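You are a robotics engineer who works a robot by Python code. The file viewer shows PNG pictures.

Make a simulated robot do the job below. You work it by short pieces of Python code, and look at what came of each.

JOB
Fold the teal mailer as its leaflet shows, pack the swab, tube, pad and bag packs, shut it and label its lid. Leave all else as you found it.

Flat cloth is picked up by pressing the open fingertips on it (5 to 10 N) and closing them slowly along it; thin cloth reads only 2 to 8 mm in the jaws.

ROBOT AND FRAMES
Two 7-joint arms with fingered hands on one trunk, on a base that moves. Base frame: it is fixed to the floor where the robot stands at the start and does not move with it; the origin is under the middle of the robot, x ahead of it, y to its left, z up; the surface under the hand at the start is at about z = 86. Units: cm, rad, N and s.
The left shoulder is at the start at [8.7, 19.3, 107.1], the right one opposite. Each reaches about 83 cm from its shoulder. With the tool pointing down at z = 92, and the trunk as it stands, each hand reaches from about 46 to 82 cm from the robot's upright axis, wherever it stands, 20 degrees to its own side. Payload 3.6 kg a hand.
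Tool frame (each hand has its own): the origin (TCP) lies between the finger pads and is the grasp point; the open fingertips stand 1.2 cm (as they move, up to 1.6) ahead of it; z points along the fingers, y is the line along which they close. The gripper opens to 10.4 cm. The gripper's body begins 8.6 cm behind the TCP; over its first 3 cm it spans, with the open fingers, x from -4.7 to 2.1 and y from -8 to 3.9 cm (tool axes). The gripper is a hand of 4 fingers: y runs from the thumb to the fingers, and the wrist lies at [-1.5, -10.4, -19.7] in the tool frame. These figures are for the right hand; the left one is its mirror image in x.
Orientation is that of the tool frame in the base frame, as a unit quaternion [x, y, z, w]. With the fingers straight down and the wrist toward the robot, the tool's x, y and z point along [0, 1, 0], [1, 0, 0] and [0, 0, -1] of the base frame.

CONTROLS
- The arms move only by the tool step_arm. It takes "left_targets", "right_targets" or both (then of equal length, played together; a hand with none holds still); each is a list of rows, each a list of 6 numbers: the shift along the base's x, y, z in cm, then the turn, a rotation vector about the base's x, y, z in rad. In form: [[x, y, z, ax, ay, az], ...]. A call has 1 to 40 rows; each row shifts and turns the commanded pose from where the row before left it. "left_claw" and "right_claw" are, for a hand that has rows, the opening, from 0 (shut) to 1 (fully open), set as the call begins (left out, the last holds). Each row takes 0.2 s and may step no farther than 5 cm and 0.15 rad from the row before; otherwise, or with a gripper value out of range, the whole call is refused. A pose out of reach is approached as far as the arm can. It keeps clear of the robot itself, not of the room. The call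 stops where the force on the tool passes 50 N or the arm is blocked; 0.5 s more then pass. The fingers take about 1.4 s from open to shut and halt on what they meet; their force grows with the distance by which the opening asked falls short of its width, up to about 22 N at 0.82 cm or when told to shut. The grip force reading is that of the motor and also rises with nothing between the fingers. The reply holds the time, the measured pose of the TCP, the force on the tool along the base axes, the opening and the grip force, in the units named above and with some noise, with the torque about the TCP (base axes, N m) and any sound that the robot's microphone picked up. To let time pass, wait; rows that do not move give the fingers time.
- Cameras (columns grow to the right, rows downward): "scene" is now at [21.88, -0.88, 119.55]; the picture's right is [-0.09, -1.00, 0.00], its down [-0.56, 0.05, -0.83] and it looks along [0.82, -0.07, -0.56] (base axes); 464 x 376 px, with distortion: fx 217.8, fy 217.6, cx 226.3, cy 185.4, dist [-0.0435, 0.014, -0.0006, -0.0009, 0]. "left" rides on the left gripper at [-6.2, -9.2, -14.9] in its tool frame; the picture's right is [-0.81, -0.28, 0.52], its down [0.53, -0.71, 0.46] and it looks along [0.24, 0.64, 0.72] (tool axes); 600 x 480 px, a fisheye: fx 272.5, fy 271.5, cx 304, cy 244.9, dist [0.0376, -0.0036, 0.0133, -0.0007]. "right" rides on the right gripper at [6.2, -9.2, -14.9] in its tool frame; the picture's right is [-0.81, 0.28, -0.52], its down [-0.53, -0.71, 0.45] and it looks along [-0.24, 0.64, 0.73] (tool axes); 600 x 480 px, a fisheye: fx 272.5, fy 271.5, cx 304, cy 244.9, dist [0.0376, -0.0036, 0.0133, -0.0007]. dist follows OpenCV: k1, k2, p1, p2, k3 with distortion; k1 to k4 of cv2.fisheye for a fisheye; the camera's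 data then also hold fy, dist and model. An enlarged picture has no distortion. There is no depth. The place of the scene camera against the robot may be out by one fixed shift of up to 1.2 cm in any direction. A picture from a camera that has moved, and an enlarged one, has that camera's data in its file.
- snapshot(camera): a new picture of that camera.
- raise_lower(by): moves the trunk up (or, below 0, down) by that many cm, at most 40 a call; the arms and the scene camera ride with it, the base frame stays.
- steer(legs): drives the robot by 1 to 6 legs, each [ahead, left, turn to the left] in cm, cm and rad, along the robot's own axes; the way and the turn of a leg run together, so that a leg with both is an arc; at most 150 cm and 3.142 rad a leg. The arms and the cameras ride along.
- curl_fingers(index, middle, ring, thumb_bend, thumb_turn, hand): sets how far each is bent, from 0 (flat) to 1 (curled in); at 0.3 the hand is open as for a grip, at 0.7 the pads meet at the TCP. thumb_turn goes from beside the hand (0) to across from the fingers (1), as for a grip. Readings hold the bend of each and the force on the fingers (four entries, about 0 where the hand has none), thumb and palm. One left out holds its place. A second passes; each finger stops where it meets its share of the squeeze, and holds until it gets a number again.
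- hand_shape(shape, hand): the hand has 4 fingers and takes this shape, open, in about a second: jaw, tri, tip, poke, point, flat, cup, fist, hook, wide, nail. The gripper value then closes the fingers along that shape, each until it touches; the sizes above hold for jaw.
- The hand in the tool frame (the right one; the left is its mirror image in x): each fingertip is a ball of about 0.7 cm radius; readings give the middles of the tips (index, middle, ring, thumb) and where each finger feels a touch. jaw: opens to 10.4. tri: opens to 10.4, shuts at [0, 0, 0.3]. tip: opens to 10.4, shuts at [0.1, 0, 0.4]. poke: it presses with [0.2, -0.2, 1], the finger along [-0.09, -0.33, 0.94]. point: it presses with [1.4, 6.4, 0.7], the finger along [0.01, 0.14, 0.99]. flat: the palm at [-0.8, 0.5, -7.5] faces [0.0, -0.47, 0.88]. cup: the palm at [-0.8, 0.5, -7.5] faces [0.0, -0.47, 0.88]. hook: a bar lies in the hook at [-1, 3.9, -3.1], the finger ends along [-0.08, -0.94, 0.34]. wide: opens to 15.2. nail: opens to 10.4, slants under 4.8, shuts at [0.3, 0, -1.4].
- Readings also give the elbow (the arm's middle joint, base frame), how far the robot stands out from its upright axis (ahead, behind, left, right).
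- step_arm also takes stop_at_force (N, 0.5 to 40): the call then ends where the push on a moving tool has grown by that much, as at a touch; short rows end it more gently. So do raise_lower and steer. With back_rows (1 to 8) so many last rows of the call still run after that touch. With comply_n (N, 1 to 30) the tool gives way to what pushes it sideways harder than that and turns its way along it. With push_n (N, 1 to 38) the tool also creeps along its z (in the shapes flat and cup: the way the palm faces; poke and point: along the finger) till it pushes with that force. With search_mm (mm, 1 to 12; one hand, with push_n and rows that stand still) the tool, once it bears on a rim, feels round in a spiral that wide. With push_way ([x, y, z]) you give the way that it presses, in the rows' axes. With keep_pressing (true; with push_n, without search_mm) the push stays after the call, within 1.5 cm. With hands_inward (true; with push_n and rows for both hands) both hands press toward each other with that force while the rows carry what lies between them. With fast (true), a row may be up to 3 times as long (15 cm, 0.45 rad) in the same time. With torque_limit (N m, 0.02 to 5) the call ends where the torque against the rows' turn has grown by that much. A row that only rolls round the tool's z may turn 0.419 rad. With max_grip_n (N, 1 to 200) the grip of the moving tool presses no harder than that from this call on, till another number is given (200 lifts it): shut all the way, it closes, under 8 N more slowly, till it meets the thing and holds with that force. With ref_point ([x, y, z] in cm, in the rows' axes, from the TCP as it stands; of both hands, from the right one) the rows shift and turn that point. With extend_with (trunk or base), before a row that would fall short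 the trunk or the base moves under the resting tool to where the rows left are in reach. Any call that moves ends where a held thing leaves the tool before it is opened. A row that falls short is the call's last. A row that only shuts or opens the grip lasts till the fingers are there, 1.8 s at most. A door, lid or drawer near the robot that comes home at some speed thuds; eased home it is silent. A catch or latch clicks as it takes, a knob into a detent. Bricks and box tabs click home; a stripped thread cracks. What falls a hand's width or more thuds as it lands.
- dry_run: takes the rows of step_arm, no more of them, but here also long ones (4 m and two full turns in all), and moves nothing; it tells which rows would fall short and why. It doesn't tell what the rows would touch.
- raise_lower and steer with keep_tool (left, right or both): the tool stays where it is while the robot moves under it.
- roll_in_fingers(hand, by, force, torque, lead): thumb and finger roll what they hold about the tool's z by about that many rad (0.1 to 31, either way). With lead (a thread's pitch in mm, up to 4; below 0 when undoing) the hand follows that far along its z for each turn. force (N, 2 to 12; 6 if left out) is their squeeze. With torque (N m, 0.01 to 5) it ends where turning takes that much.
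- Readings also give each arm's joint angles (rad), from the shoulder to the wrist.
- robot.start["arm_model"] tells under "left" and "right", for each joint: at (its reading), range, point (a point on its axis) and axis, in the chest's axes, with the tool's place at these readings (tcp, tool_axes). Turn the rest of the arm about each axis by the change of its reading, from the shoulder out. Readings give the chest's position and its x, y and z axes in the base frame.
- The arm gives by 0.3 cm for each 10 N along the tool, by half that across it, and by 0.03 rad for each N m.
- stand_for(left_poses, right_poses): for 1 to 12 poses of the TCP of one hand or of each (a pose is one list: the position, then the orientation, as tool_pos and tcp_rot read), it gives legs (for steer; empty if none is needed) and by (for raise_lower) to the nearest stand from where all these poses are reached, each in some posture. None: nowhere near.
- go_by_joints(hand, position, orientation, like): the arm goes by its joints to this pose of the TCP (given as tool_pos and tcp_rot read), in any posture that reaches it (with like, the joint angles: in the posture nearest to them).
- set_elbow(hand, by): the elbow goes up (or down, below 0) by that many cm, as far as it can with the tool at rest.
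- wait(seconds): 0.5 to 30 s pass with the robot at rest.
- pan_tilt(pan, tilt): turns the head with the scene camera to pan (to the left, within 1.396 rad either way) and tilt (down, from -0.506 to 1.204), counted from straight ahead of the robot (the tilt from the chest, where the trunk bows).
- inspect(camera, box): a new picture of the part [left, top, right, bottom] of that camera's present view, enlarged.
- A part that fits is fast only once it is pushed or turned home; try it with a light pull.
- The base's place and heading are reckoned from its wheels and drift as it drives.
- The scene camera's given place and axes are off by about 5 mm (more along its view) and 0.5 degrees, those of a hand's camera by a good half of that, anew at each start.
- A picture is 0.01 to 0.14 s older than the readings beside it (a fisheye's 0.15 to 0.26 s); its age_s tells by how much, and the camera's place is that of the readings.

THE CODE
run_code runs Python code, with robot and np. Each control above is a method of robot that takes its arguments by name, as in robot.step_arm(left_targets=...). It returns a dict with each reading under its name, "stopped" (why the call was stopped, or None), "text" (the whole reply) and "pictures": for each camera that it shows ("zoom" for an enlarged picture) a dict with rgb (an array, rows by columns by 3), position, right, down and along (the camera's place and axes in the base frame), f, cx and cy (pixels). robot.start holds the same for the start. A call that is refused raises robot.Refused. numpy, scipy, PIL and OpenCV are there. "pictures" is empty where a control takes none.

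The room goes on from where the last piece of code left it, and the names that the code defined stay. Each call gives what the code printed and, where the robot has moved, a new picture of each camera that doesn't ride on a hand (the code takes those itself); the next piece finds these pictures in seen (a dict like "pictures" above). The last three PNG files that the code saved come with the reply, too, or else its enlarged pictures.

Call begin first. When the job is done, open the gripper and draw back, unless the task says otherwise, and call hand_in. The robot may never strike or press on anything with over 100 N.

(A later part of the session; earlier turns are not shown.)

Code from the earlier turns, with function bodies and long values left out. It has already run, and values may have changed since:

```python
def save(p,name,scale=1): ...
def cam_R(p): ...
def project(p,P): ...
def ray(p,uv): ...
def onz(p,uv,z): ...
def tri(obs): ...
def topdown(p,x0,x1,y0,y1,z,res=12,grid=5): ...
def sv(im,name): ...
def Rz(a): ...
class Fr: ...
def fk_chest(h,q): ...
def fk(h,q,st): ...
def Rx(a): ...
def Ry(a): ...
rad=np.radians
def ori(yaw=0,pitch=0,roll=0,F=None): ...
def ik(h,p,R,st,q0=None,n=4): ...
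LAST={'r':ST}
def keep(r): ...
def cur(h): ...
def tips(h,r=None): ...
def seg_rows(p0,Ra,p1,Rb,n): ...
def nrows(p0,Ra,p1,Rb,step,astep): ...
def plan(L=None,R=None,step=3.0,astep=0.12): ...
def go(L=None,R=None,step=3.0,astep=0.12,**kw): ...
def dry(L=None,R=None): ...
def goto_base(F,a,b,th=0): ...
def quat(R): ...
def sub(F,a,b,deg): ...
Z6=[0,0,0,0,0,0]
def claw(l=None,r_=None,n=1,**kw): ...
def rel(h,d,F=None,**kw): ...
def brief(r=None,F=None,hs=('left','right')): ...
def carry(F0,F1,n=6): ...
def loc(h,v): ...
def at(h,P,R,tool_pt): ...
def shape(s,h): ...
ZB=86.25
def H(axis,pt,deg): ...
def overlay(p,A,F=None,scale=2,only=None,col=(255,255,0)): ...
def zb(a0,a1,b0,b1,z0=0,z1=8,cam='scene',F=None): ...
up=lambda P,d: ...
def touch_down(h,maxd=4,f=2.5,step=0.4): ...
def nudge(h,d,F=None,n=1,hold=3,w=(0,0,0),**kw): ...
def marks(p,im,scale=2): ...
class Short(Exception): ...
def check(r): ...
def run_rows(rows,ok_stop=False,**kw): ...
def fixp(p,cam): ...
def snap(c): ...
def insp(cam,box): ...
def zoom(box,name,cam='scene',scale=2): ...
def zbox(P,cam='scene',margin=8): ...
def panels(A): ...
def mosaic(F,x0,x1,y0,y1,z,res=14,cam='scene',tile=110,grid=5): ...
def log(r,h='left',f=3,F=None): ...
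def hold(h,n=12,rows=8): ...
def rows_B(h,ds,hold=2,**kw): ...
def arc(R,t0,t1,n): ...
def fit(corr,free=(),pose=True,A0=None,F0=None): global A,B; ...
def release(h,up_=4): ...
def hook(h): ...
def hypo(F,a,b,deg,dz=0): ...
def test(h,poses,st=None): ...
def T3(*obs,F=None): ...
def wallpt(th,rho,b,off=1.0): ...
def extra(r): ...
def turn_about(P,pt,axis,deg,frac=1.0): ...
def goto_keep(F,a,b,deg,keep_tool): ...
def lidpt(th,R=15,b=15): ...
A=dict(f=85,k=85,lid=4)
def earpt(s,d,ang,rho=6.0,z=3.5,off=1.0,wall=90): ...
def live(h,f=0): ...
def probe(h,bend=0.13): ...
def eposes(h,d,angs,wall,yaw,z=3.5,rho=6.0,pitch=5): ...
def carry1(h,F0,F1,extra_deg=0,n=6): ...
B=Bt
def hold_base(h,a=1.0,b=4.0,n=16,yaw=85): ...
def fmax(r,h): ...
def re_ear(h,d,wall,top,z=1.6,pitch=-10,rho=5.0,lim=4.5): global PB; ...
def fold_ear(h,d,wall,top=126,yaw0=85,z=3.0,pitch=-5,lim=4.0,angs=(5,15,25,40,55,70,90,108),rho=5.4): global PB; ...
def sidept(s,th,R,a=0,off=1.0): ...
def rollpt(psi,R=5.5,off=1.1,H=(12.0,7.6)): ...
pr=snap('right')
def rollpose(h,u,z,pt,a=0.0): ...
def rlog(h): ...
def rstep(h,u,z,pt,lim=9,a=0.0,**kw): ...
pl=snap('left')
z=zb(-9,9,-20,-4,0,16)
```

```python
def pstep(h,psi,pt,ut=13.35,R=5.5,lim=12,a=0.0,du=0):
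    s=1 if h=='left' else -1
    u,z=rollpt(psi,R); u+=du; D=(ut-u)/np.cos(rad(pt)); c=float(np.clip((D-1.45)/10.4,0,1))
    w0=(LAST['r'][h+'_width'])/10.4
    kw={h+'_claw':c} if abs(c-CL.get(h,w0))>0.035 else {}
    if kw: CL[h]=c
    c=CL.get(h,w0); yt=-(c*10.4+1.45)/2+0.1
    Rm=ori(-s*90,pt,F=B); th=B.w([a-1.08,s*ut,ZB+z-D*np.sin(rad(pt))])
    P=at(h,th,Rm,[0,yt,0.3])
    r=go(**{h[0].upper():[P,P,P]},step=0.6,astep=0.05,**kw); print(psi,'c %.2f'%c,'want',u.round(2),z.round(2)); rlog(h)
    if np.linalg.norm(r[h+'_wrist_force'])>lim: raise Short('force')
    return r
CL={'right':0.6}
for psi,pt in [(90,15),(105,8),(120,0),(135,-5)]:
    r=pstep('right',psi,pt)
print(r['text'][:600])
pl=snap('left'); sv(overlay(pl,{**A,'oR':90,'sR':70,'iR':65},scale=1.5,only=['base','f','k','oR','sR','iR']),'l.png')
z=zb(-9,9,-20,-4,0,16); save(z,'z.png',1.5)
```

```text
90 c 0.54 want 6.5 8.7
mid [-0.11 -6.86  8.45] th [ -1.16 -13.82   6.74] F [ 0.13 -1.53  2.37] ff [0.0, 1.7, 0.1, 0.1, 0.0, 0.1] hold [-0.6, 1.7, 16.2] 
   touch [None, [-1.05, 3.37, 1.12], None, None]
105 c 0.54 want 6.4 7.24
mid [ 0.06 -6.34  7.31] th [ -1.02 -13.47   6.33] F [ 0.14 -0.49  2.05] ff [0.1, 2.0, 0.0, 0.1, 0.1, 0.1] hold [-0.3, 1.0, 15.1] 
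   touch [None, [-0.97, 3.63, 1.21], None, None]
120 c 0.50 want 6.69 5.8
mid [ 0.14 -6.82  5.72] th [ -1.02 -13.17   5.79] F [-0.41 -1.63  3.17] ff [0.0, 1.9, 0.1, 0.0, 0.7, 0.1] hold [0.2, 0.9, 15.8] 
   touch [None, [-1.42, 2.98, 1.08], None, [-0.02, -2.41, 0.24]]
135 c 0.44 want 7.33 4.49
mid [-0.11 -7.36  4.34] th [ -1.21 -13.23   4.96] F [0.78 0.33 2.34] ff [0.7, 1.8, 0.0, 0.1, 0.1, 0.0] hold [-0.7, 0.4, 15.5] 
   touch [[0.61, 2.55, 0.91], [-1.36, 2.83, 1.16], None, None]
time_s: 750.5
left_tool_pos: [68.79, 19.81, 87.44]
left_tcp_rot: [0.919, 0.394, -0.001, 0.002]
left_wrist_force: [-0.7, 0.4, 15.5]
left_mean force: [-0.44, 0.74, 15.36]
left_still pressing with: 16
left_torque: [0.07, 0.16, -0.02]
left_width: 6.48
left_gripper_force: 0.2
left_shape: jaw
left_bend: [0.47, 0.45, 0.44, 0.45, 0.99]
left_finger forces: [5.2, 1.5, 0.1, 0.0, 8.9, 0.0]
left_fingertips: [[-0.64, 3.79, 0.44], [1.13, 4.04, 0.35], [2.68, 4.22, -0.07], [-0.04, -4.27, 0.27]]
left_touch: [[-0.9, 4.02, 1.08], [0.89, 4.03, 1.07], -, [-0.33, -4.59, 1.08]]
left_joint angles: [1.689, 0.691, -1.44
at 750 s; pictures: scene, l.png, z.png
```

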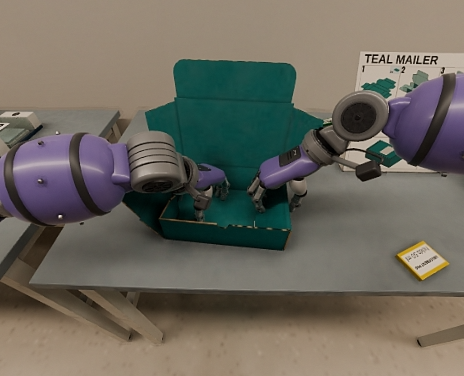

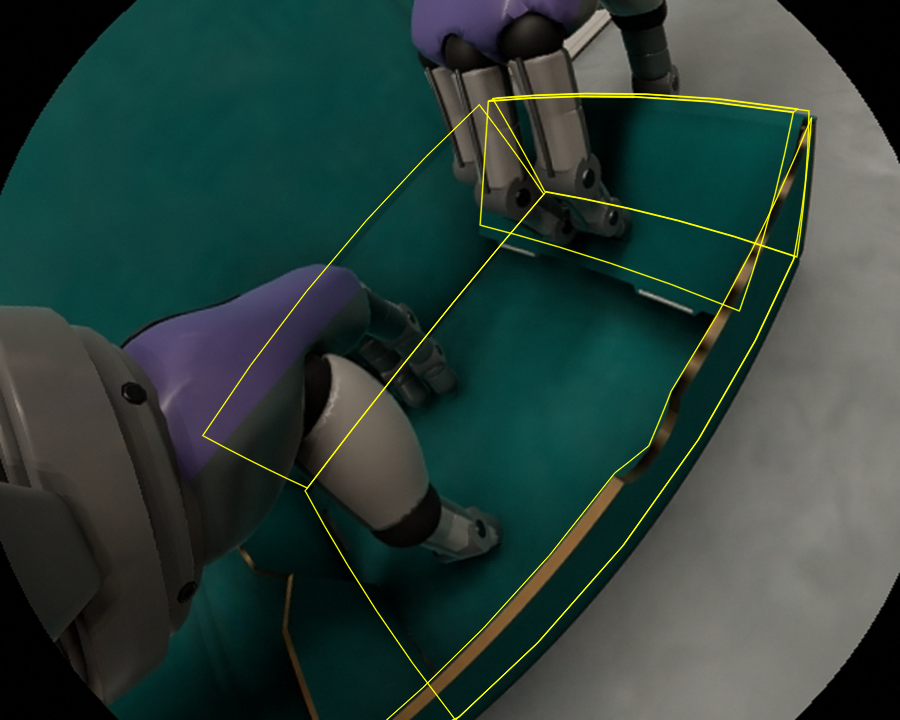

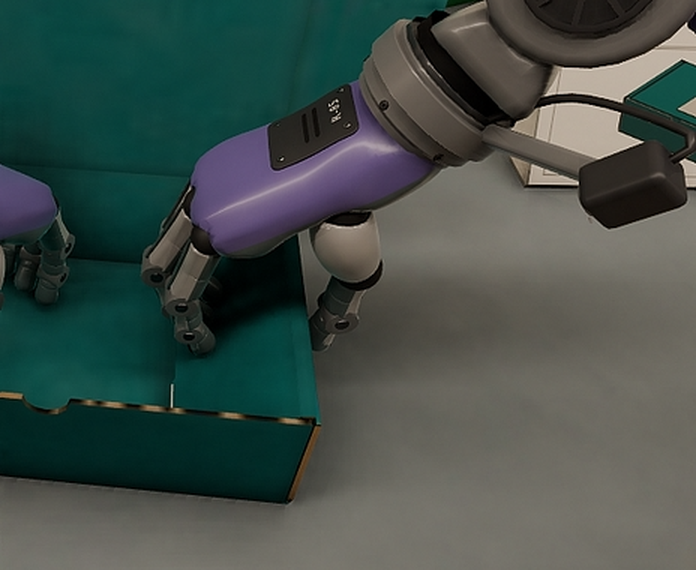

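```python
import re
def snd(r):
    return [l for l in r['text'].split('\n') if re.search('sound|click|heard|thud',l,re.I)]
for psi,pt in [(148,-8),(158,-8),(167,-8)]:
    r=pstep('right',psi,pt,ut=13.3,R=5.3); print(snd(r))
pl=snap('left'); sv(overlay(pl,{**A,'oR':90,'sR':85,'iR':85},scale=1.5,only=['base','f','k','oR','sR','iR']),'l.png')
z=zb(-9,9,-20,-4,0,16); save(z,'z.png',1.5)
z2=zb(-8,8,-13,-8,0,3,cam='left'); save(z2,'z2.png',1.5)
```

```text
148 c 0.35 want 8.26 3.69
mid [-0.06 -8.47  3.72] th [ -1.27 -13.15   4.55] F [-1.02  1.61  1.53] ff [2.1, 0.6, 0.5, 0.1, 2.3, 0.1] hold [-0.8, 2.1, 15.5] 
   touch [[0.63, 1.89, 0.65], [-1.44, 2.28, 1.01], [-2.71, 1.79, 0.37], [0.11, -1.66, 0.15]]
[]
158 c 0.28 want 8.99 3.1
mid [ 0.2  -9.18  3.01] th [ -1.04 -13.06   3.8 ] F [-1.52 -2.33  3.38] ff [1.9, 0.2, 0.0, 0.0, 2.1, 0.0] hold [-0.3, 0.8, 15.3] 
   touch [[0.61, 1.5, 0.67], None, None, [0.01, -1.25, 0.2]]
[]
167 c 0.21 want 9.74 2.68
mid [ 0.15 -9.54  2.96] th [ -0.99 -13.08   3.49] F [ 0.21 -0.33  8.03] ff [8.1, 2.7, 0.6, 0.0, 9.2, 0.1] hold [0.0, 0.8, 15.9] 
   touch [[0.6, 1.36, 0.48], [-1.3, 1.55, 0.67], [-2.64, 1.33, 0.28], [-0.01, -1.04, 0.11]]
[]
at 754 s; pictures: scene, l.png, z.png, z2.png
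```

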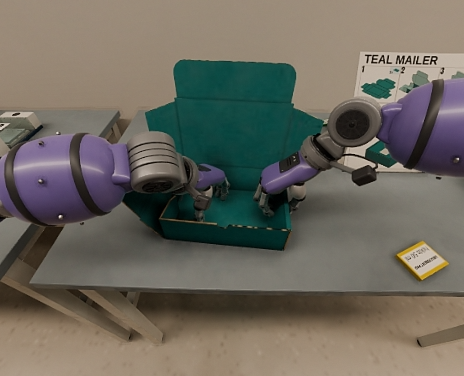

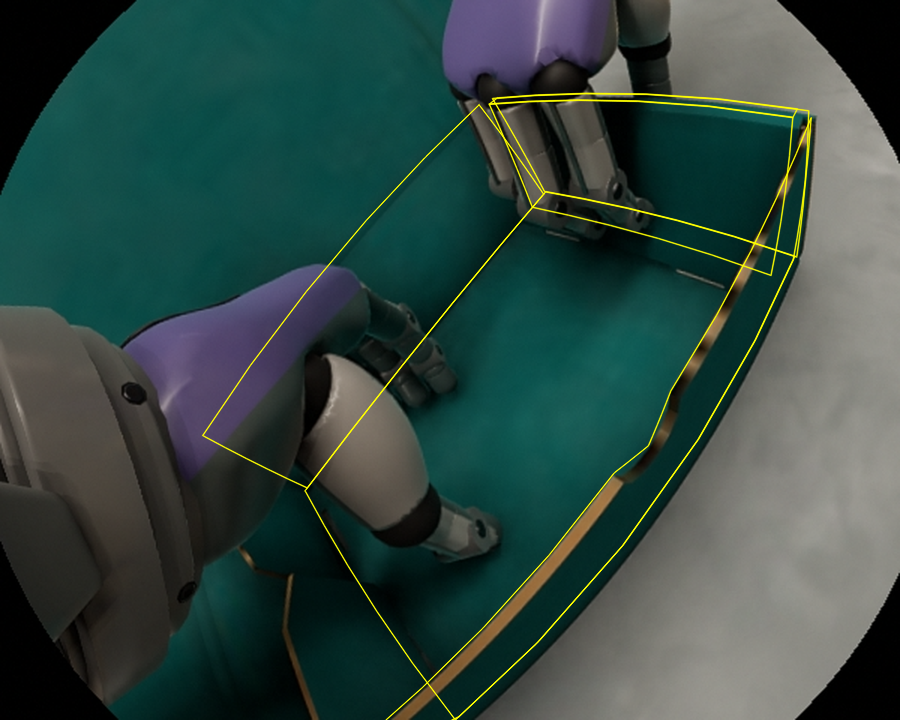

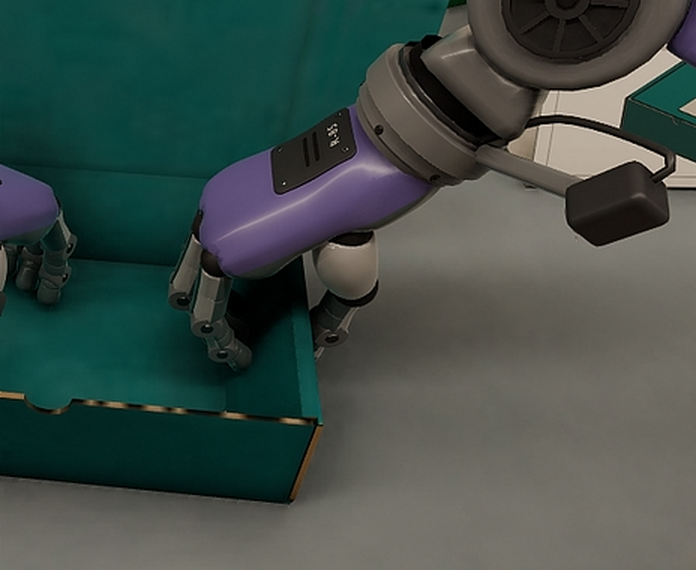

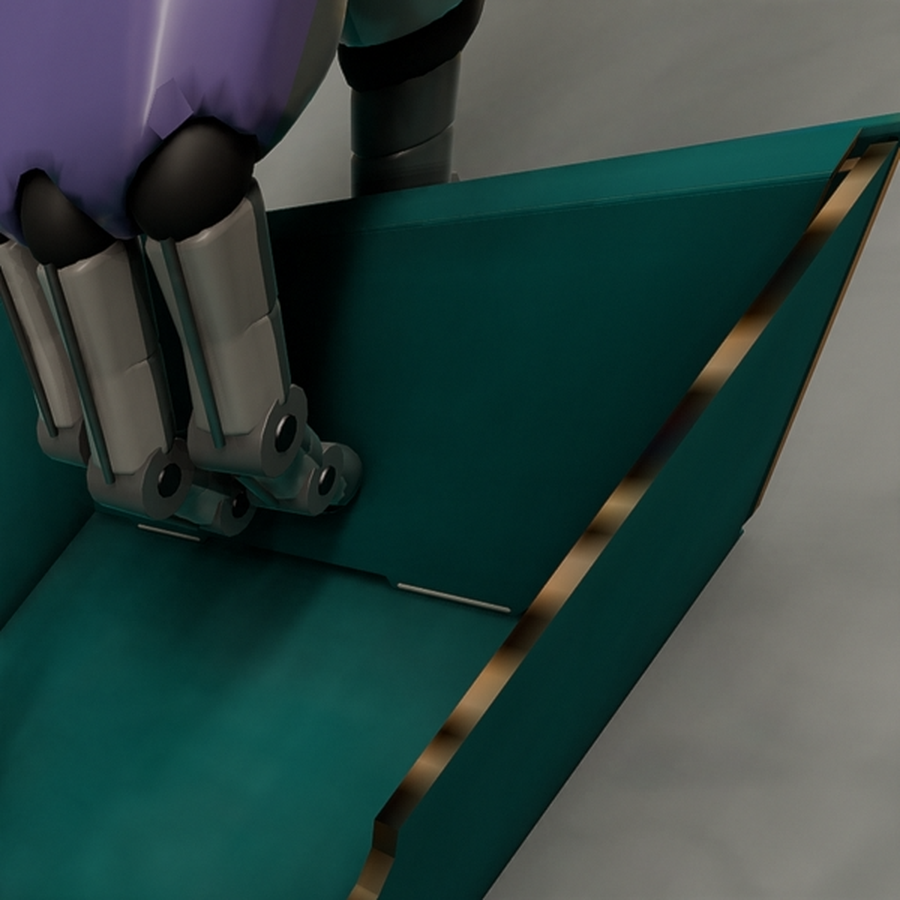

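```python
def squeeze(h,c,dz=0.0,ut=13.15):
    s=1 if h=='left' else -1
    p,Rm=cur(h); t=B.l(tips(h)); dc=(CL[h]-c)*10.4/2
    du=(ut-s*t[3,1])+dc
    CL[h]=c
    d=B.R@np.array([0,s*du,dz])
    r=keep(robot.step_arm(**{h+'_targets':[[float(x) for x in np.r_[d/2,0,0,0]]]*2+[Z6]*4,h+'_claw':c})); print(c,r['stopped'],r[h+'_width'],snd(r)); rlog(h); return r
r=squeeze('right',0.16,0.25)
r=squeeze('right',0.11,0.0)
z2=zb(-8,8,-13,-8,0,3,cam='left'); save(z2,'z2.png',1.5)
```

```text
0.16 None 2.29 []
mid [ 0.11 -9.77  3.08] th [ -1.06 -13.25   3.59] F [0.56 3.98 3.83] ff [10.4, 4.6, 1.5, 0.1, 12.3, 0.0] hold [-0.6, 1.1, 16.0] 
   touch [[0.6, 1.4, 0.47], [-1.27, 1.59, 0.75], [-2.69, 1.29, 0.14], [-0.04, -1.01, 0.02]]
0.11 None 2.29 []
mid [ 0.14 -9.69  3.14] th [ -1.   -13.02   3.74] F [2.44 5.88 3.73] ff [12.8, 5.0, 2.1, 0.0, 13.9, 0.1] hold [-0.3, -0.4, 15.6] 
   touch [[0.6, 1.43, 0.45], [-1.41, 1.54, 0.81], [-2.84, 1.29, 0.17], [-0.1, -0.88, 0.17]]
at 758 s; pictures: scene, z2.png
```

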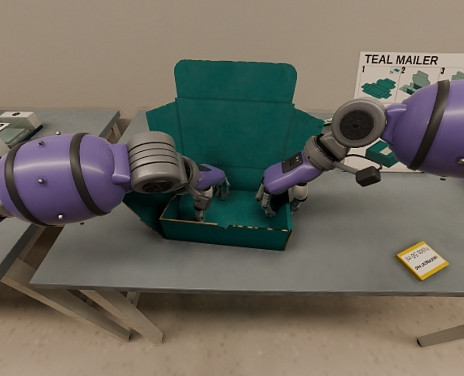

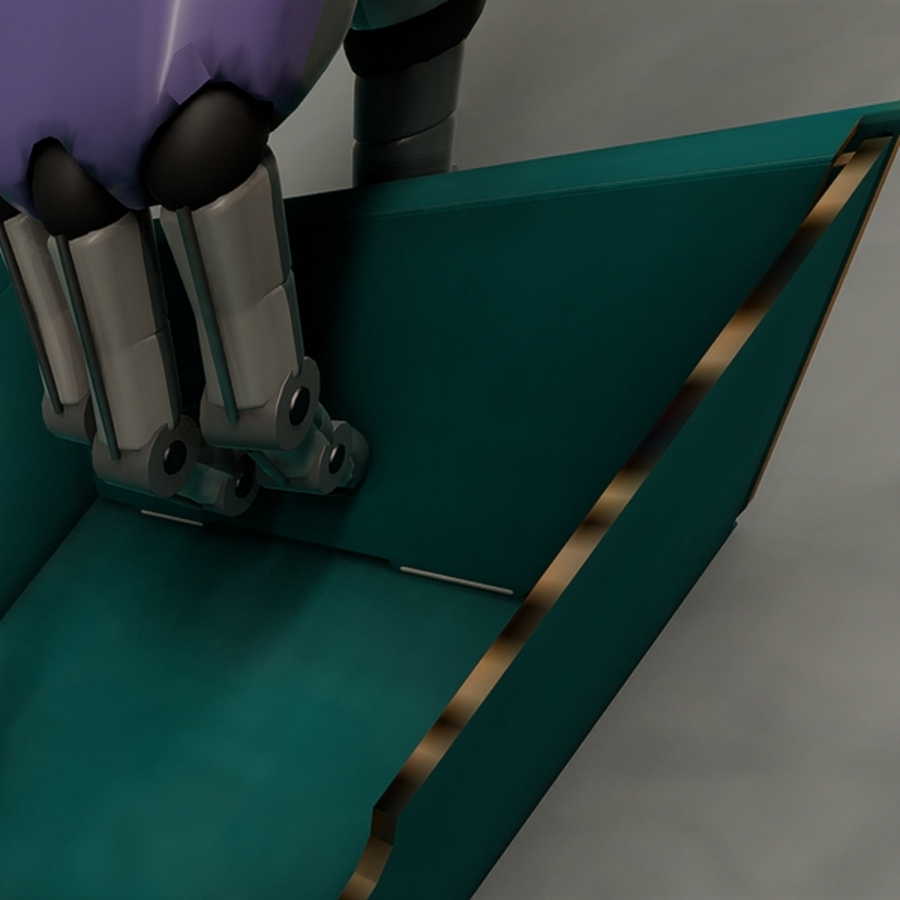

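```python
r=nudge('right',[0,-0.15,0.25],F=B,n=1,hold=4); rlog('right'); print(r['right_width'],snd(r))
r=nudge('right',[0,-0.1,0.25],F=B,n=1,hold=4); rlog('right'); print(r['right_width'],snd(r))
z2=zb(-8,8,-13,-8,0,3,cam='left'); save(z2,'z2.png',1.5)
z=zb(-9,-6,-13.5,-9,4,9); save(z,'z.png',1.5)
```

```text
mid [  0.17 -10.06   3.14] th [ -1.06 -13.35   3.66] F [0.76 5.61 0.41] ff [12.0, 4.2, 2.0, 0.1, 13.6, 0.1] hold [-0.5, -1.9, 15.4] 
   touch [[0.57, 1.31, 0.52], [-1.3, 1.51, 0.85], [-2.79, 1.34, 0.26], [0.11, -0.89, 0.07]]
2.27 []
mid [  0.06 -10.44   3.22] th [ -1.09 -13.53   3.72] F [ 0.32  5.3  -0.23] ff [9.7, 4.9, 1.9, 0.1, 11.7, 0.1] hold [-2.1, -1.3, 15.1] 
   touch [[0.6, 1.33, 0.53], [-1.1, 1.49, 0.75], [-2.74, 1.15, 0.16], [0.12, -0.82, 0.13]]
2.06 []
at 760 s; pictures: scene, z2.png, z.png
```

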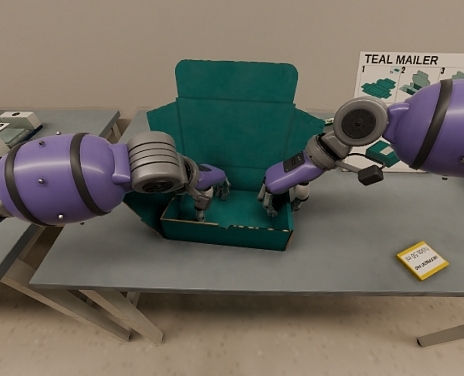

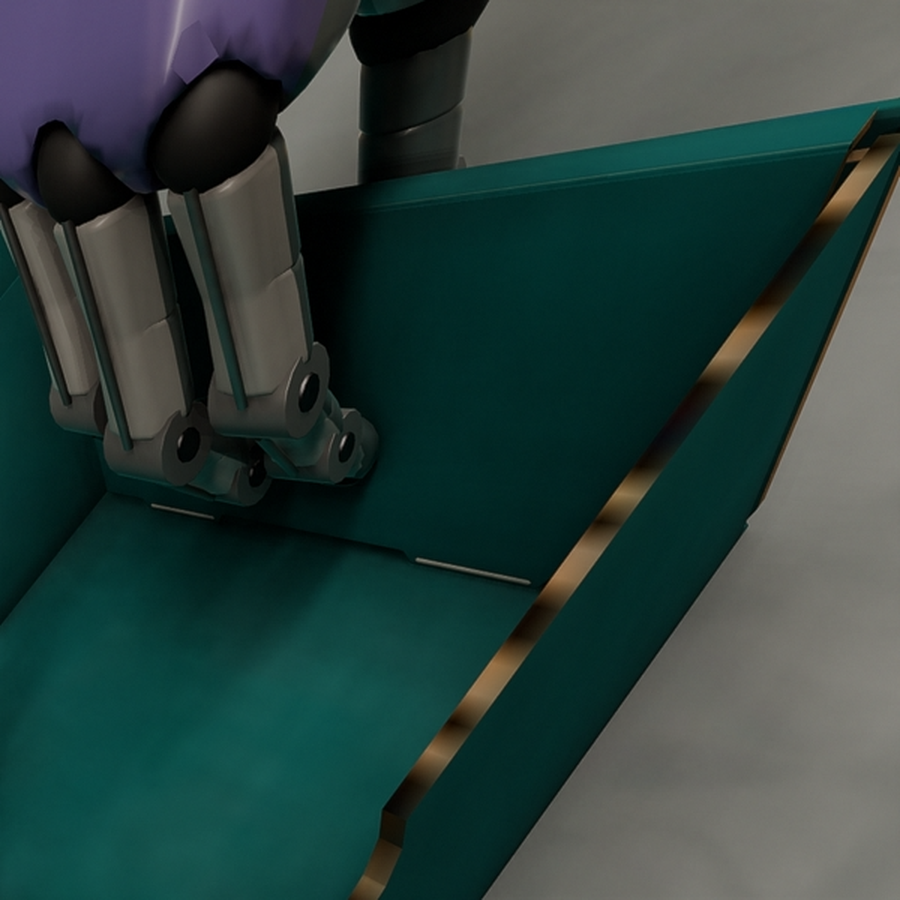

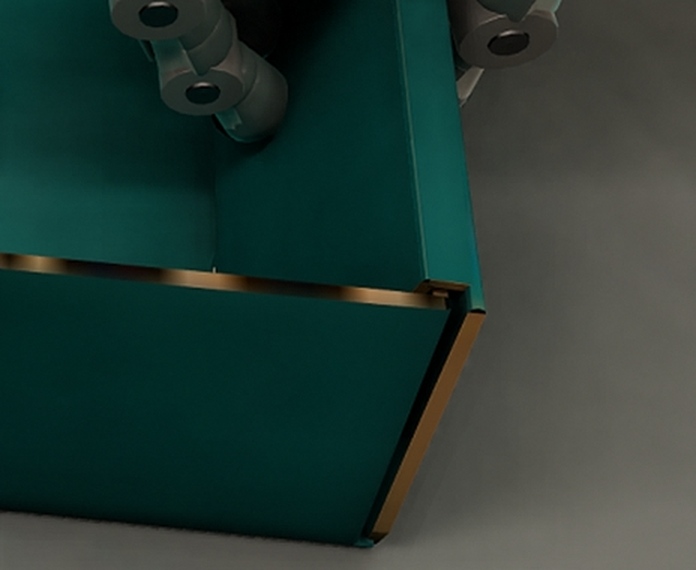

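```python
r=nudge('right',[0,0.1,0.25],F=B,n=1,hold=5,right_claw=0.0); CL['right']=0; rlog('right'); print(r['right_width'],snd(r))
if r['right_width']>1.2:
    r=nudge('right',[0,0.0,0.25],F=B,n=1,hold=5); rlog('right'); print(r['right_width'],snd(r))
z2=zb(-8,8,-13,-8,0,3,cam='left'); save(z2,'z2.png',1.5)
z=zb(-9,-6,-13.5,-9,4,9); save(z,'z.png',1.5)
```

```text
mid [  0.1  -10.64   3.46] th [ -1.18 -13.48   3.91] F [ 0.44  3.18 -0.9 ] ff [8.6, 3.5, 1.8, 0.1, 13.2, 0.1] hold [-1.2, -0.6, 16.4] 
   touch [[0.59, 1.13, 0.53], [-1.09, 1.06, 0.44], [-2.69, 0.88, 0.11], [0.06, -0.72, 0.05]]
1.75 []
mid [  0.12 -10.74   3.81] th [ -0.99 -13.22   4.29] F [ 1.13  1.99 -1.33] ff [9.3, 3.8, 1.4, 0.0, 13.5, 0.0] hold [-1.3, -0.4, 16.7] 
   touch [[0.56, 0.91, 0.44], [-1.08, 0.97, 0.44], [-2.6, 0.79, -0.06], [0.02, -0.63, 0.1]]
1.34 []
at 764 s; pictures: scene, z2.png, z.png
```

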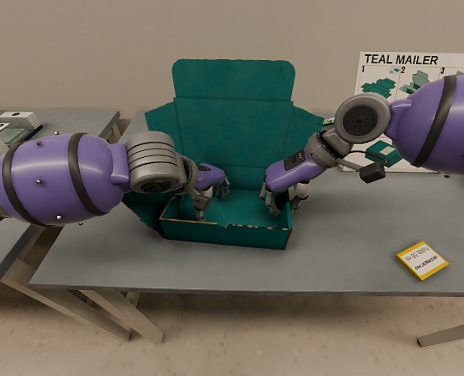

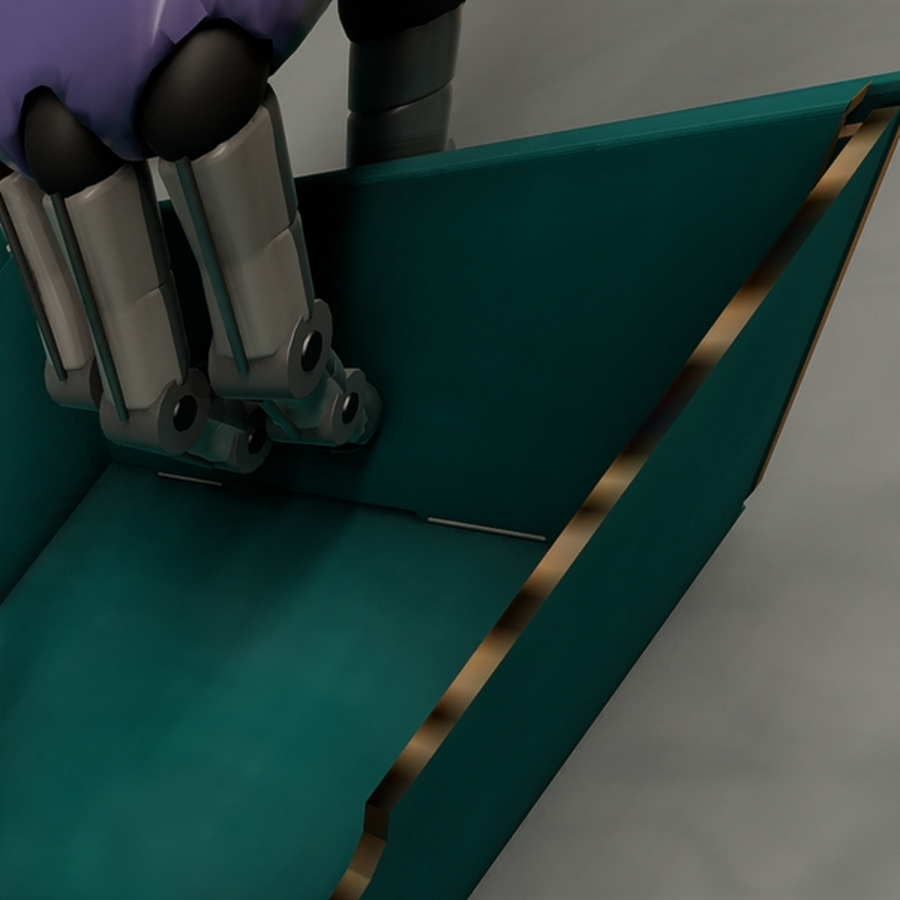

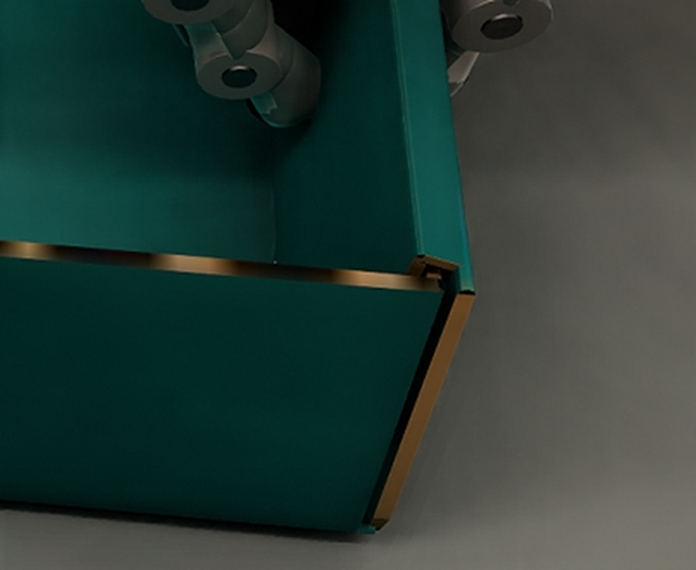

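```python
r=nudge('right',[0,0,0.0],F=B,n=1,hold=6,right_claw=0.0,max_grip_n=200); rlog('right'); print(r['right_width'],r['right_gripper_force'],snd(r))
r=nudge('right',[0,-0.15,0.1],F=B,n=1,hold=5); rlog('right'); print(r['right_width'],r['right_gripper_force'],snd(r))
z2=zb(-8,8,-13,-8,0,3,cam='left'); save(z2,'z2.png',1.5)
z=zb(-9,-6,-13.5,-9,4,9); save(z,'z.png',1.5)
```

```text
mid [  0.06 -11.23   3.88] th [ -1.03 -13.25   4.31] F [ 0.82 -1.71 -0.46] ff [9.9, 4.7, 1.1, 0.1, 17.0, 0.0] hold [-0.9, 0.3, 16.6] 
   touch [[0.47, 0.55, 0.35], [-0.95, 0.54, 0.41], [-2.78, 0.54, 0.02], [0.12, -0.35, 0.15]]
0.71 22.2 []
mid [ -0.06 -11.24   3.88] th [ -1.16 -13.32   4.26] F [ 0.16  1.15 -1.03] ff [11.0, 5.2, 1.4, 0.0, 16.3, 0.1] hold [-1.1, -0.3, 16.2] 
   touch [[0.46, 0.57, 0.37], [-1.06, 0.61, 0.36], [-2.85, 0.44, -0.03], [0.05, -0.4, 0.19]]
0.7 22.5 []
at 767 s; pictures: scene, z2.png, z.png
```

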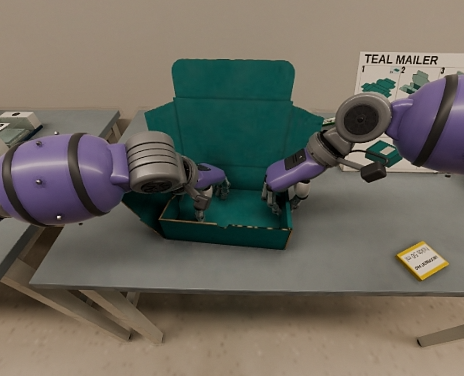

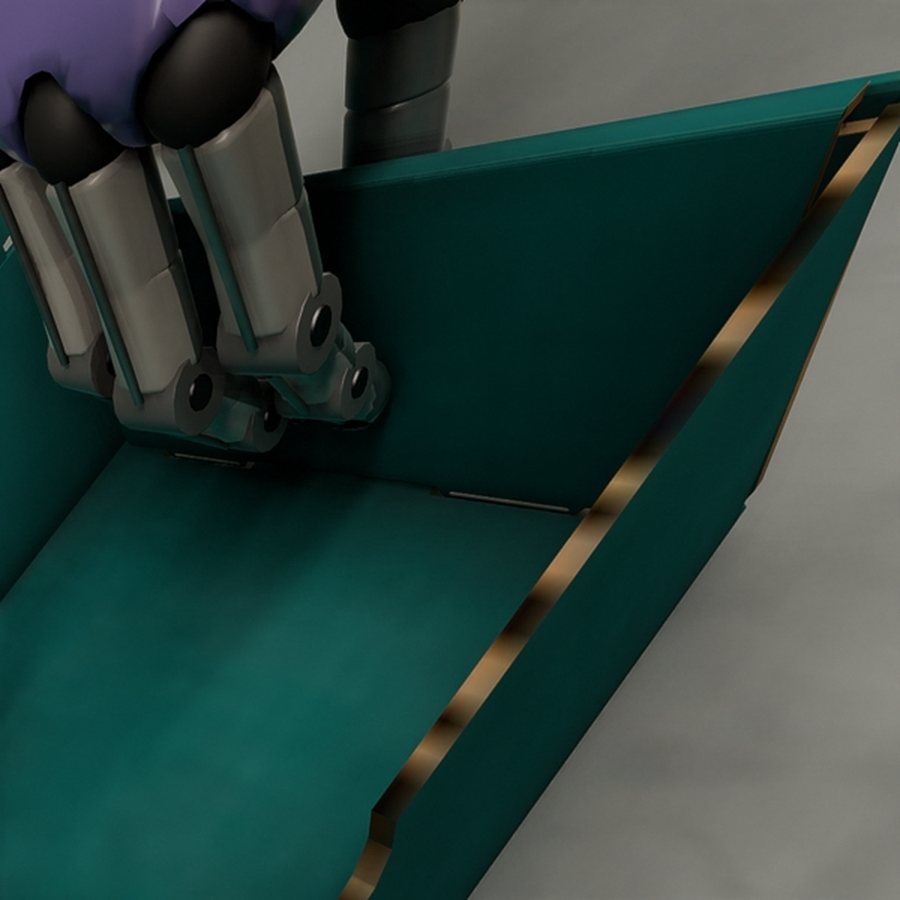

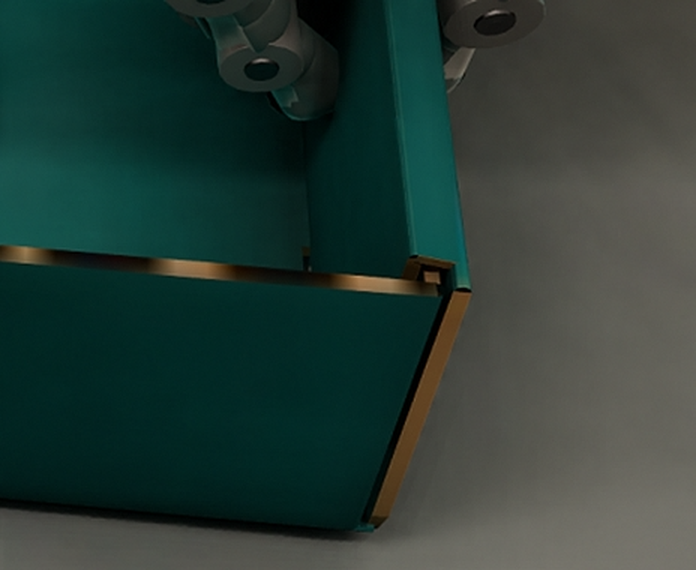

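```python
print([k for k in r.keys()])
for i in range(4):
    r=nudge('right',[0,0,-0.3],F=B,n=1,hold=3); rlog('right'); print(r['right_width'],snd(r))
    if r['right_mean force'][2]>5: break
z2=zb(-8,8,-13,-8,0,3,cam='left'); save(z2,'z2.png',1.5)
z=zb(-9,-6,-13.5,-9,4,9); save(z,'z.png',1.5)
```

```text
['stopped', 'text', 'time_s', 'left_tool_pos', 'left_tcp_rot', 'left_wrist_force', 'left_mean force', 'left_still pressing with', 'left_torque', 'left_width', 'left_gripper_force', 'left_shape', 'left_bend', 'left_finger forces', 'left_fingertips', 'left_touch', 'left_joint angles', 'left_elbow', 'right_tool_pos', 'right_tcp_rot', 'right_wrist_force', 'right_mean force', 'right_torque', 'right_width', 'right_gripper_force', 'right_shape', 'right_bend', 'right_finger forces', 'right_fingertips', 'right_touch', 'right_joint angles', 'right_elbow', "right joints allow a turn about the tool's z of", 'trunk travel left (down, up)', 'robot x, y, heading', 'stands out', 'chest position', 'chest axes', 'head pan, tilt', 'pictures']
mid [ -0.22 -11.24   3.87] th [ -1.23 -13.25   4.22] F [0.69 0.21 0.09] ff [10.6, 4.7, 1.1, 0.0, 16.7, 0.1] hold [-2.6, 0.0, 15.7] 
   touch [[0.49, 0.55, 0.49], [-0.95, 0.57, 0.37], [-2.8, 0.55, 0.03], [0.14, -0.38, 0.19]]
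0.65 []
mid [ -0.1  -11.45   3.49] th [ -1.16 -13.25   3.92] F [ 1.22  0.03 -0.04] ff [10.7, 4.9, 1.7, 0.0, 17.1, 0.0] hold [-1.2, -0.6, 14.6] 
   touch [[0.42, 0.65, 0.35], [-1.01, 0.58, 0.46], [-2.67, 0.5, -0.03], [-0.03, -0.41, 0.24]]
0.68 []
mid [ -0.04 -11.25   3.37] th [ -1.19 -13.16   3.77] F [-0.3  -0.14  0.65] ff [11.2, 5.3, 1.7, 0.0, 18.8, 0.0] hold [0.7, -1.9, 16.3] 
   touch [[0.53, 0.55, 0.38], [-1.23, 0.47, 0.43], [-2.68, 0.49, 0.05], [-0.01, -0.37, 0.27]]
0.68 []
mid [ -0.03 -11.24   3.32] th [ -1.18 -13.15   3.71] F [-1.37  0.13  9.21] ff [11.9, 5.7, 2.0, 0.1, 19.8, 0.0] hold [0.9, -1.0, 15.4] 
   touch [[0.5, 0.53, 0.37], [-1.24, 0.39, 0.23], [-2.71, 0.56, -0.01], [-0.01, -0.48, 0.18]]
0.67 []
at 772 s; pictures: scene, z2.png, z.png
```

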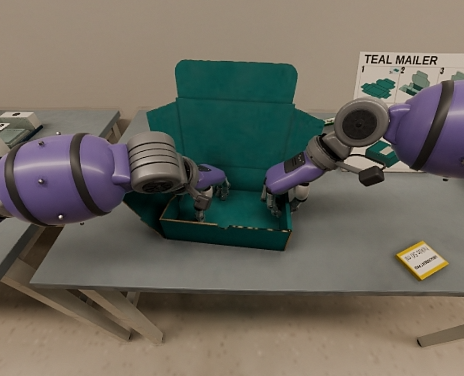

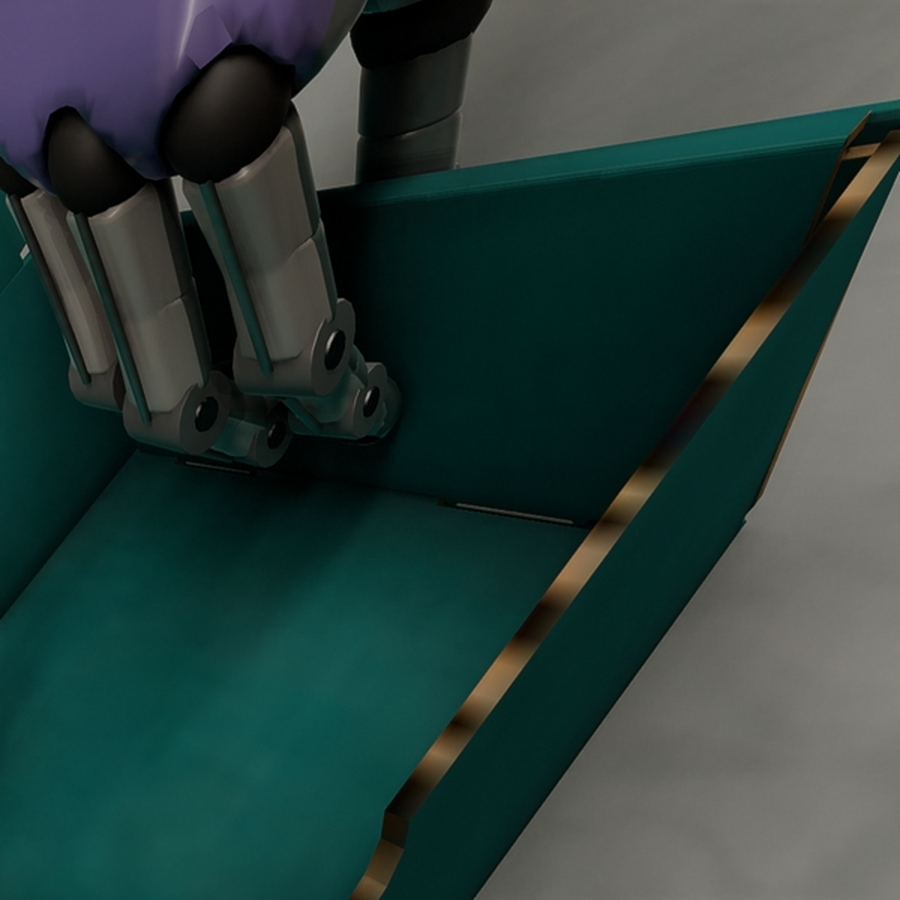

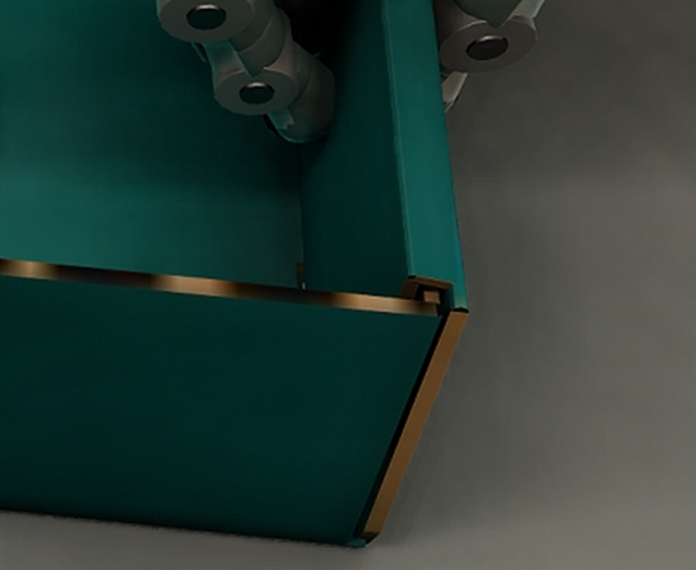

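```python
for c in [0.10,0.14,0.2]:
    r=nudge('right',[0,0,0.0],F=B,n=1,hold=4,right_claw=c); CL['right']=c; rlog('right'); print(r['right_width'],snd(r)); extra(r)
z2=zb(-8,8,-13,-8,0,3,cam='left'); save(z2,'z2.png',1.5)
z=zb(-9,-6,-13.5,-9,4,9); save(z,'z.png',1.5)
z3=zb(-6.5,-2,-12.5,-10.5,0,1,cam='left'); save(z3,'z3.png',1.5)
```

```text
mid [  0.02 -11.1    3.34] th [ -1.19 -13.39   3.8 ] F [-0.33 -0.02  1.05] ff [0.1, 0.1, 0.4, 0.0, 0.8, 0.1] hold [-0.2, -0.1, 14.9] 
   touch [None, None, [-2.74, 0.3, 0.04], [0.0, -0.45, 0.04]]
1.3 ['heard: click, click']
  >> heard : click, click
mid [ -0.09 -10.86   3.32] th [ -1.09 -13.87   3.73] F [-0.41  0.09  0.02] ff [0.1, 0.0, 0.0, 0.0, 0.0, 0.0] hold [0.4, -1.2, 16.3] 
1.29 []
mid [ -0.11 -10.58   3.17] th [ -1.17 -14.15   3.76] F [ 0.06 -0.08  0.12] ff [0.0, 0.0, 0.0, 0.0, 0.1, 0.0] hold [-0.2, 0.7, 15.5] 
1.87 []
at 777 s; pictures: scene, z2.png, z.png, z3.png
```

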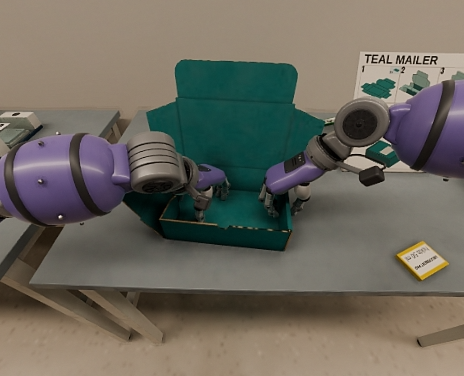

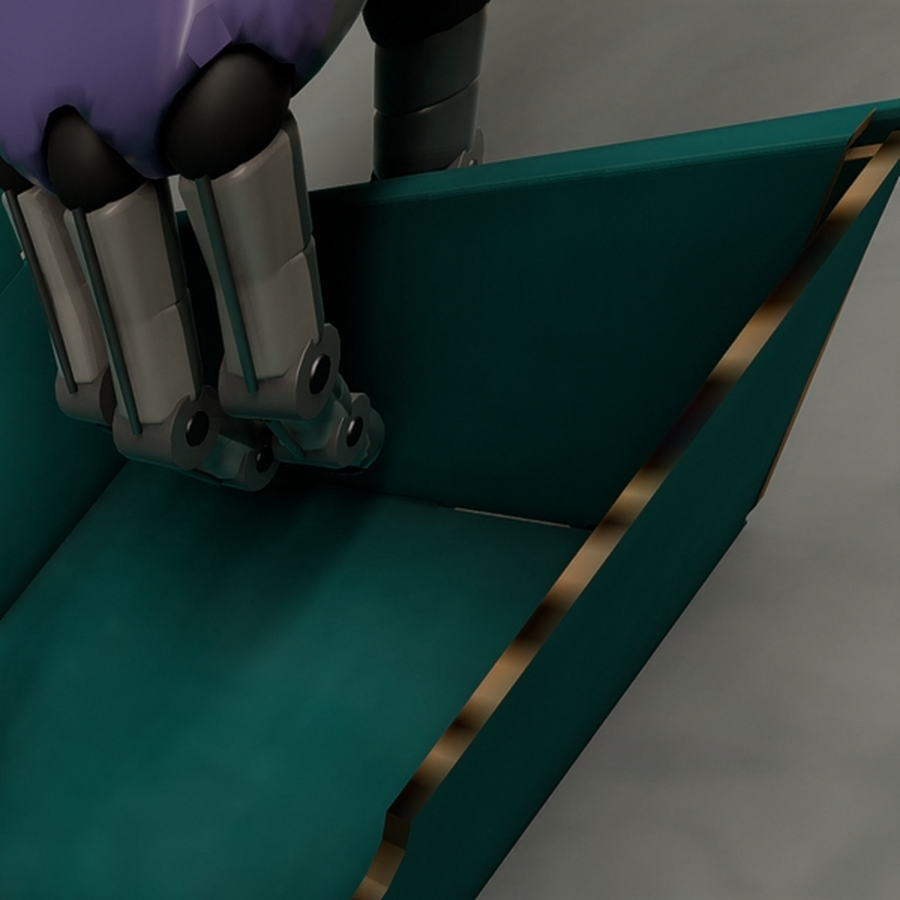

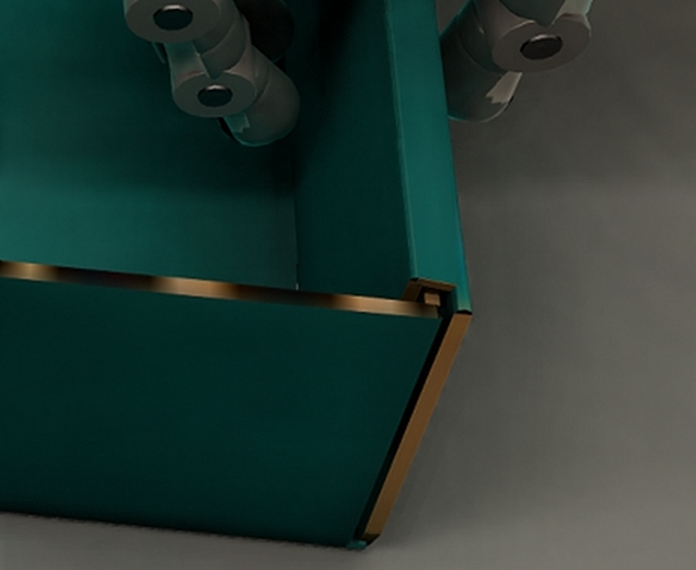

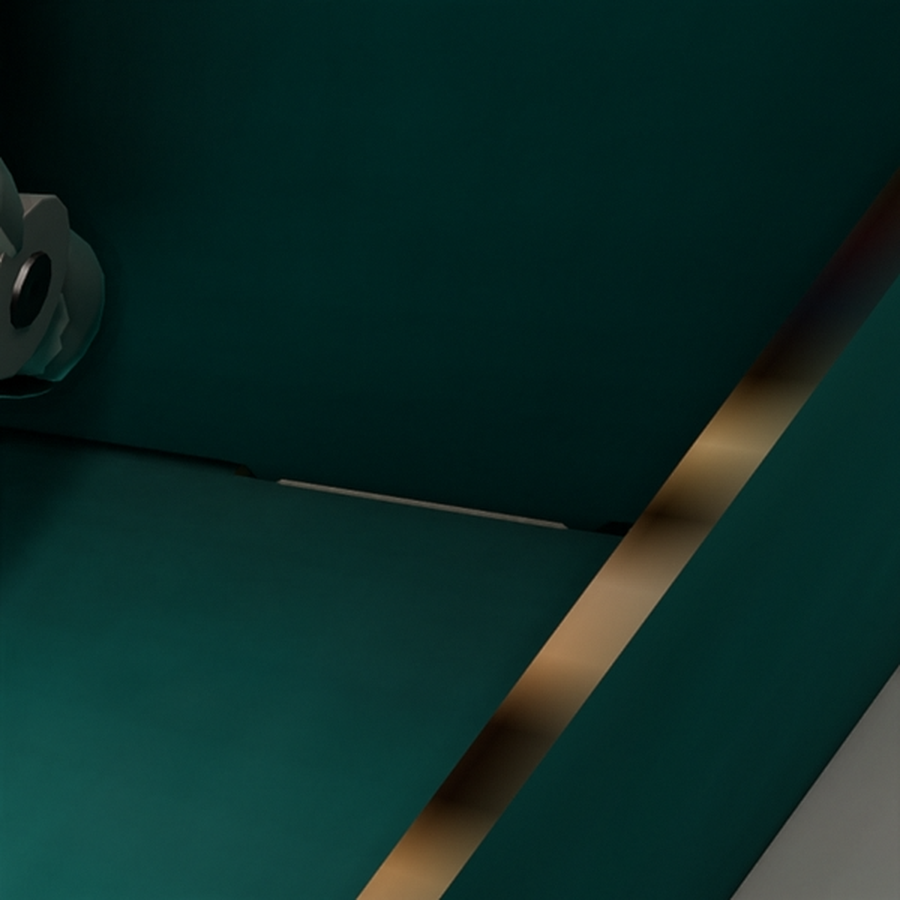

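```python
claw(r_=0.35)
p,Rm=cur('right'); go(R=[(p+[0,0,10],Rm),(B.w([-5,-27,104]),ori(75,0,F=B))])
release('left'); p,Rm=cur('left'); go(L=[(B.w([0,3.5,105]),Rm),(B.w([-4,14,108]),ori(-50,0,F=B)),(B.w([-2,29,106]),ori(-85,10,F=B))])
A.update(oR=90,sR=88,iR=92,keR=90,feR=90,k=86,f=90)
p=snap('scene'); sv(overlay(p,A),'s.png')
z=zb(-9,9,-14,21,0,14); save(z,'z.png',2)
```

```text
at 786 s; pictures: scene, s.png, z.png
```

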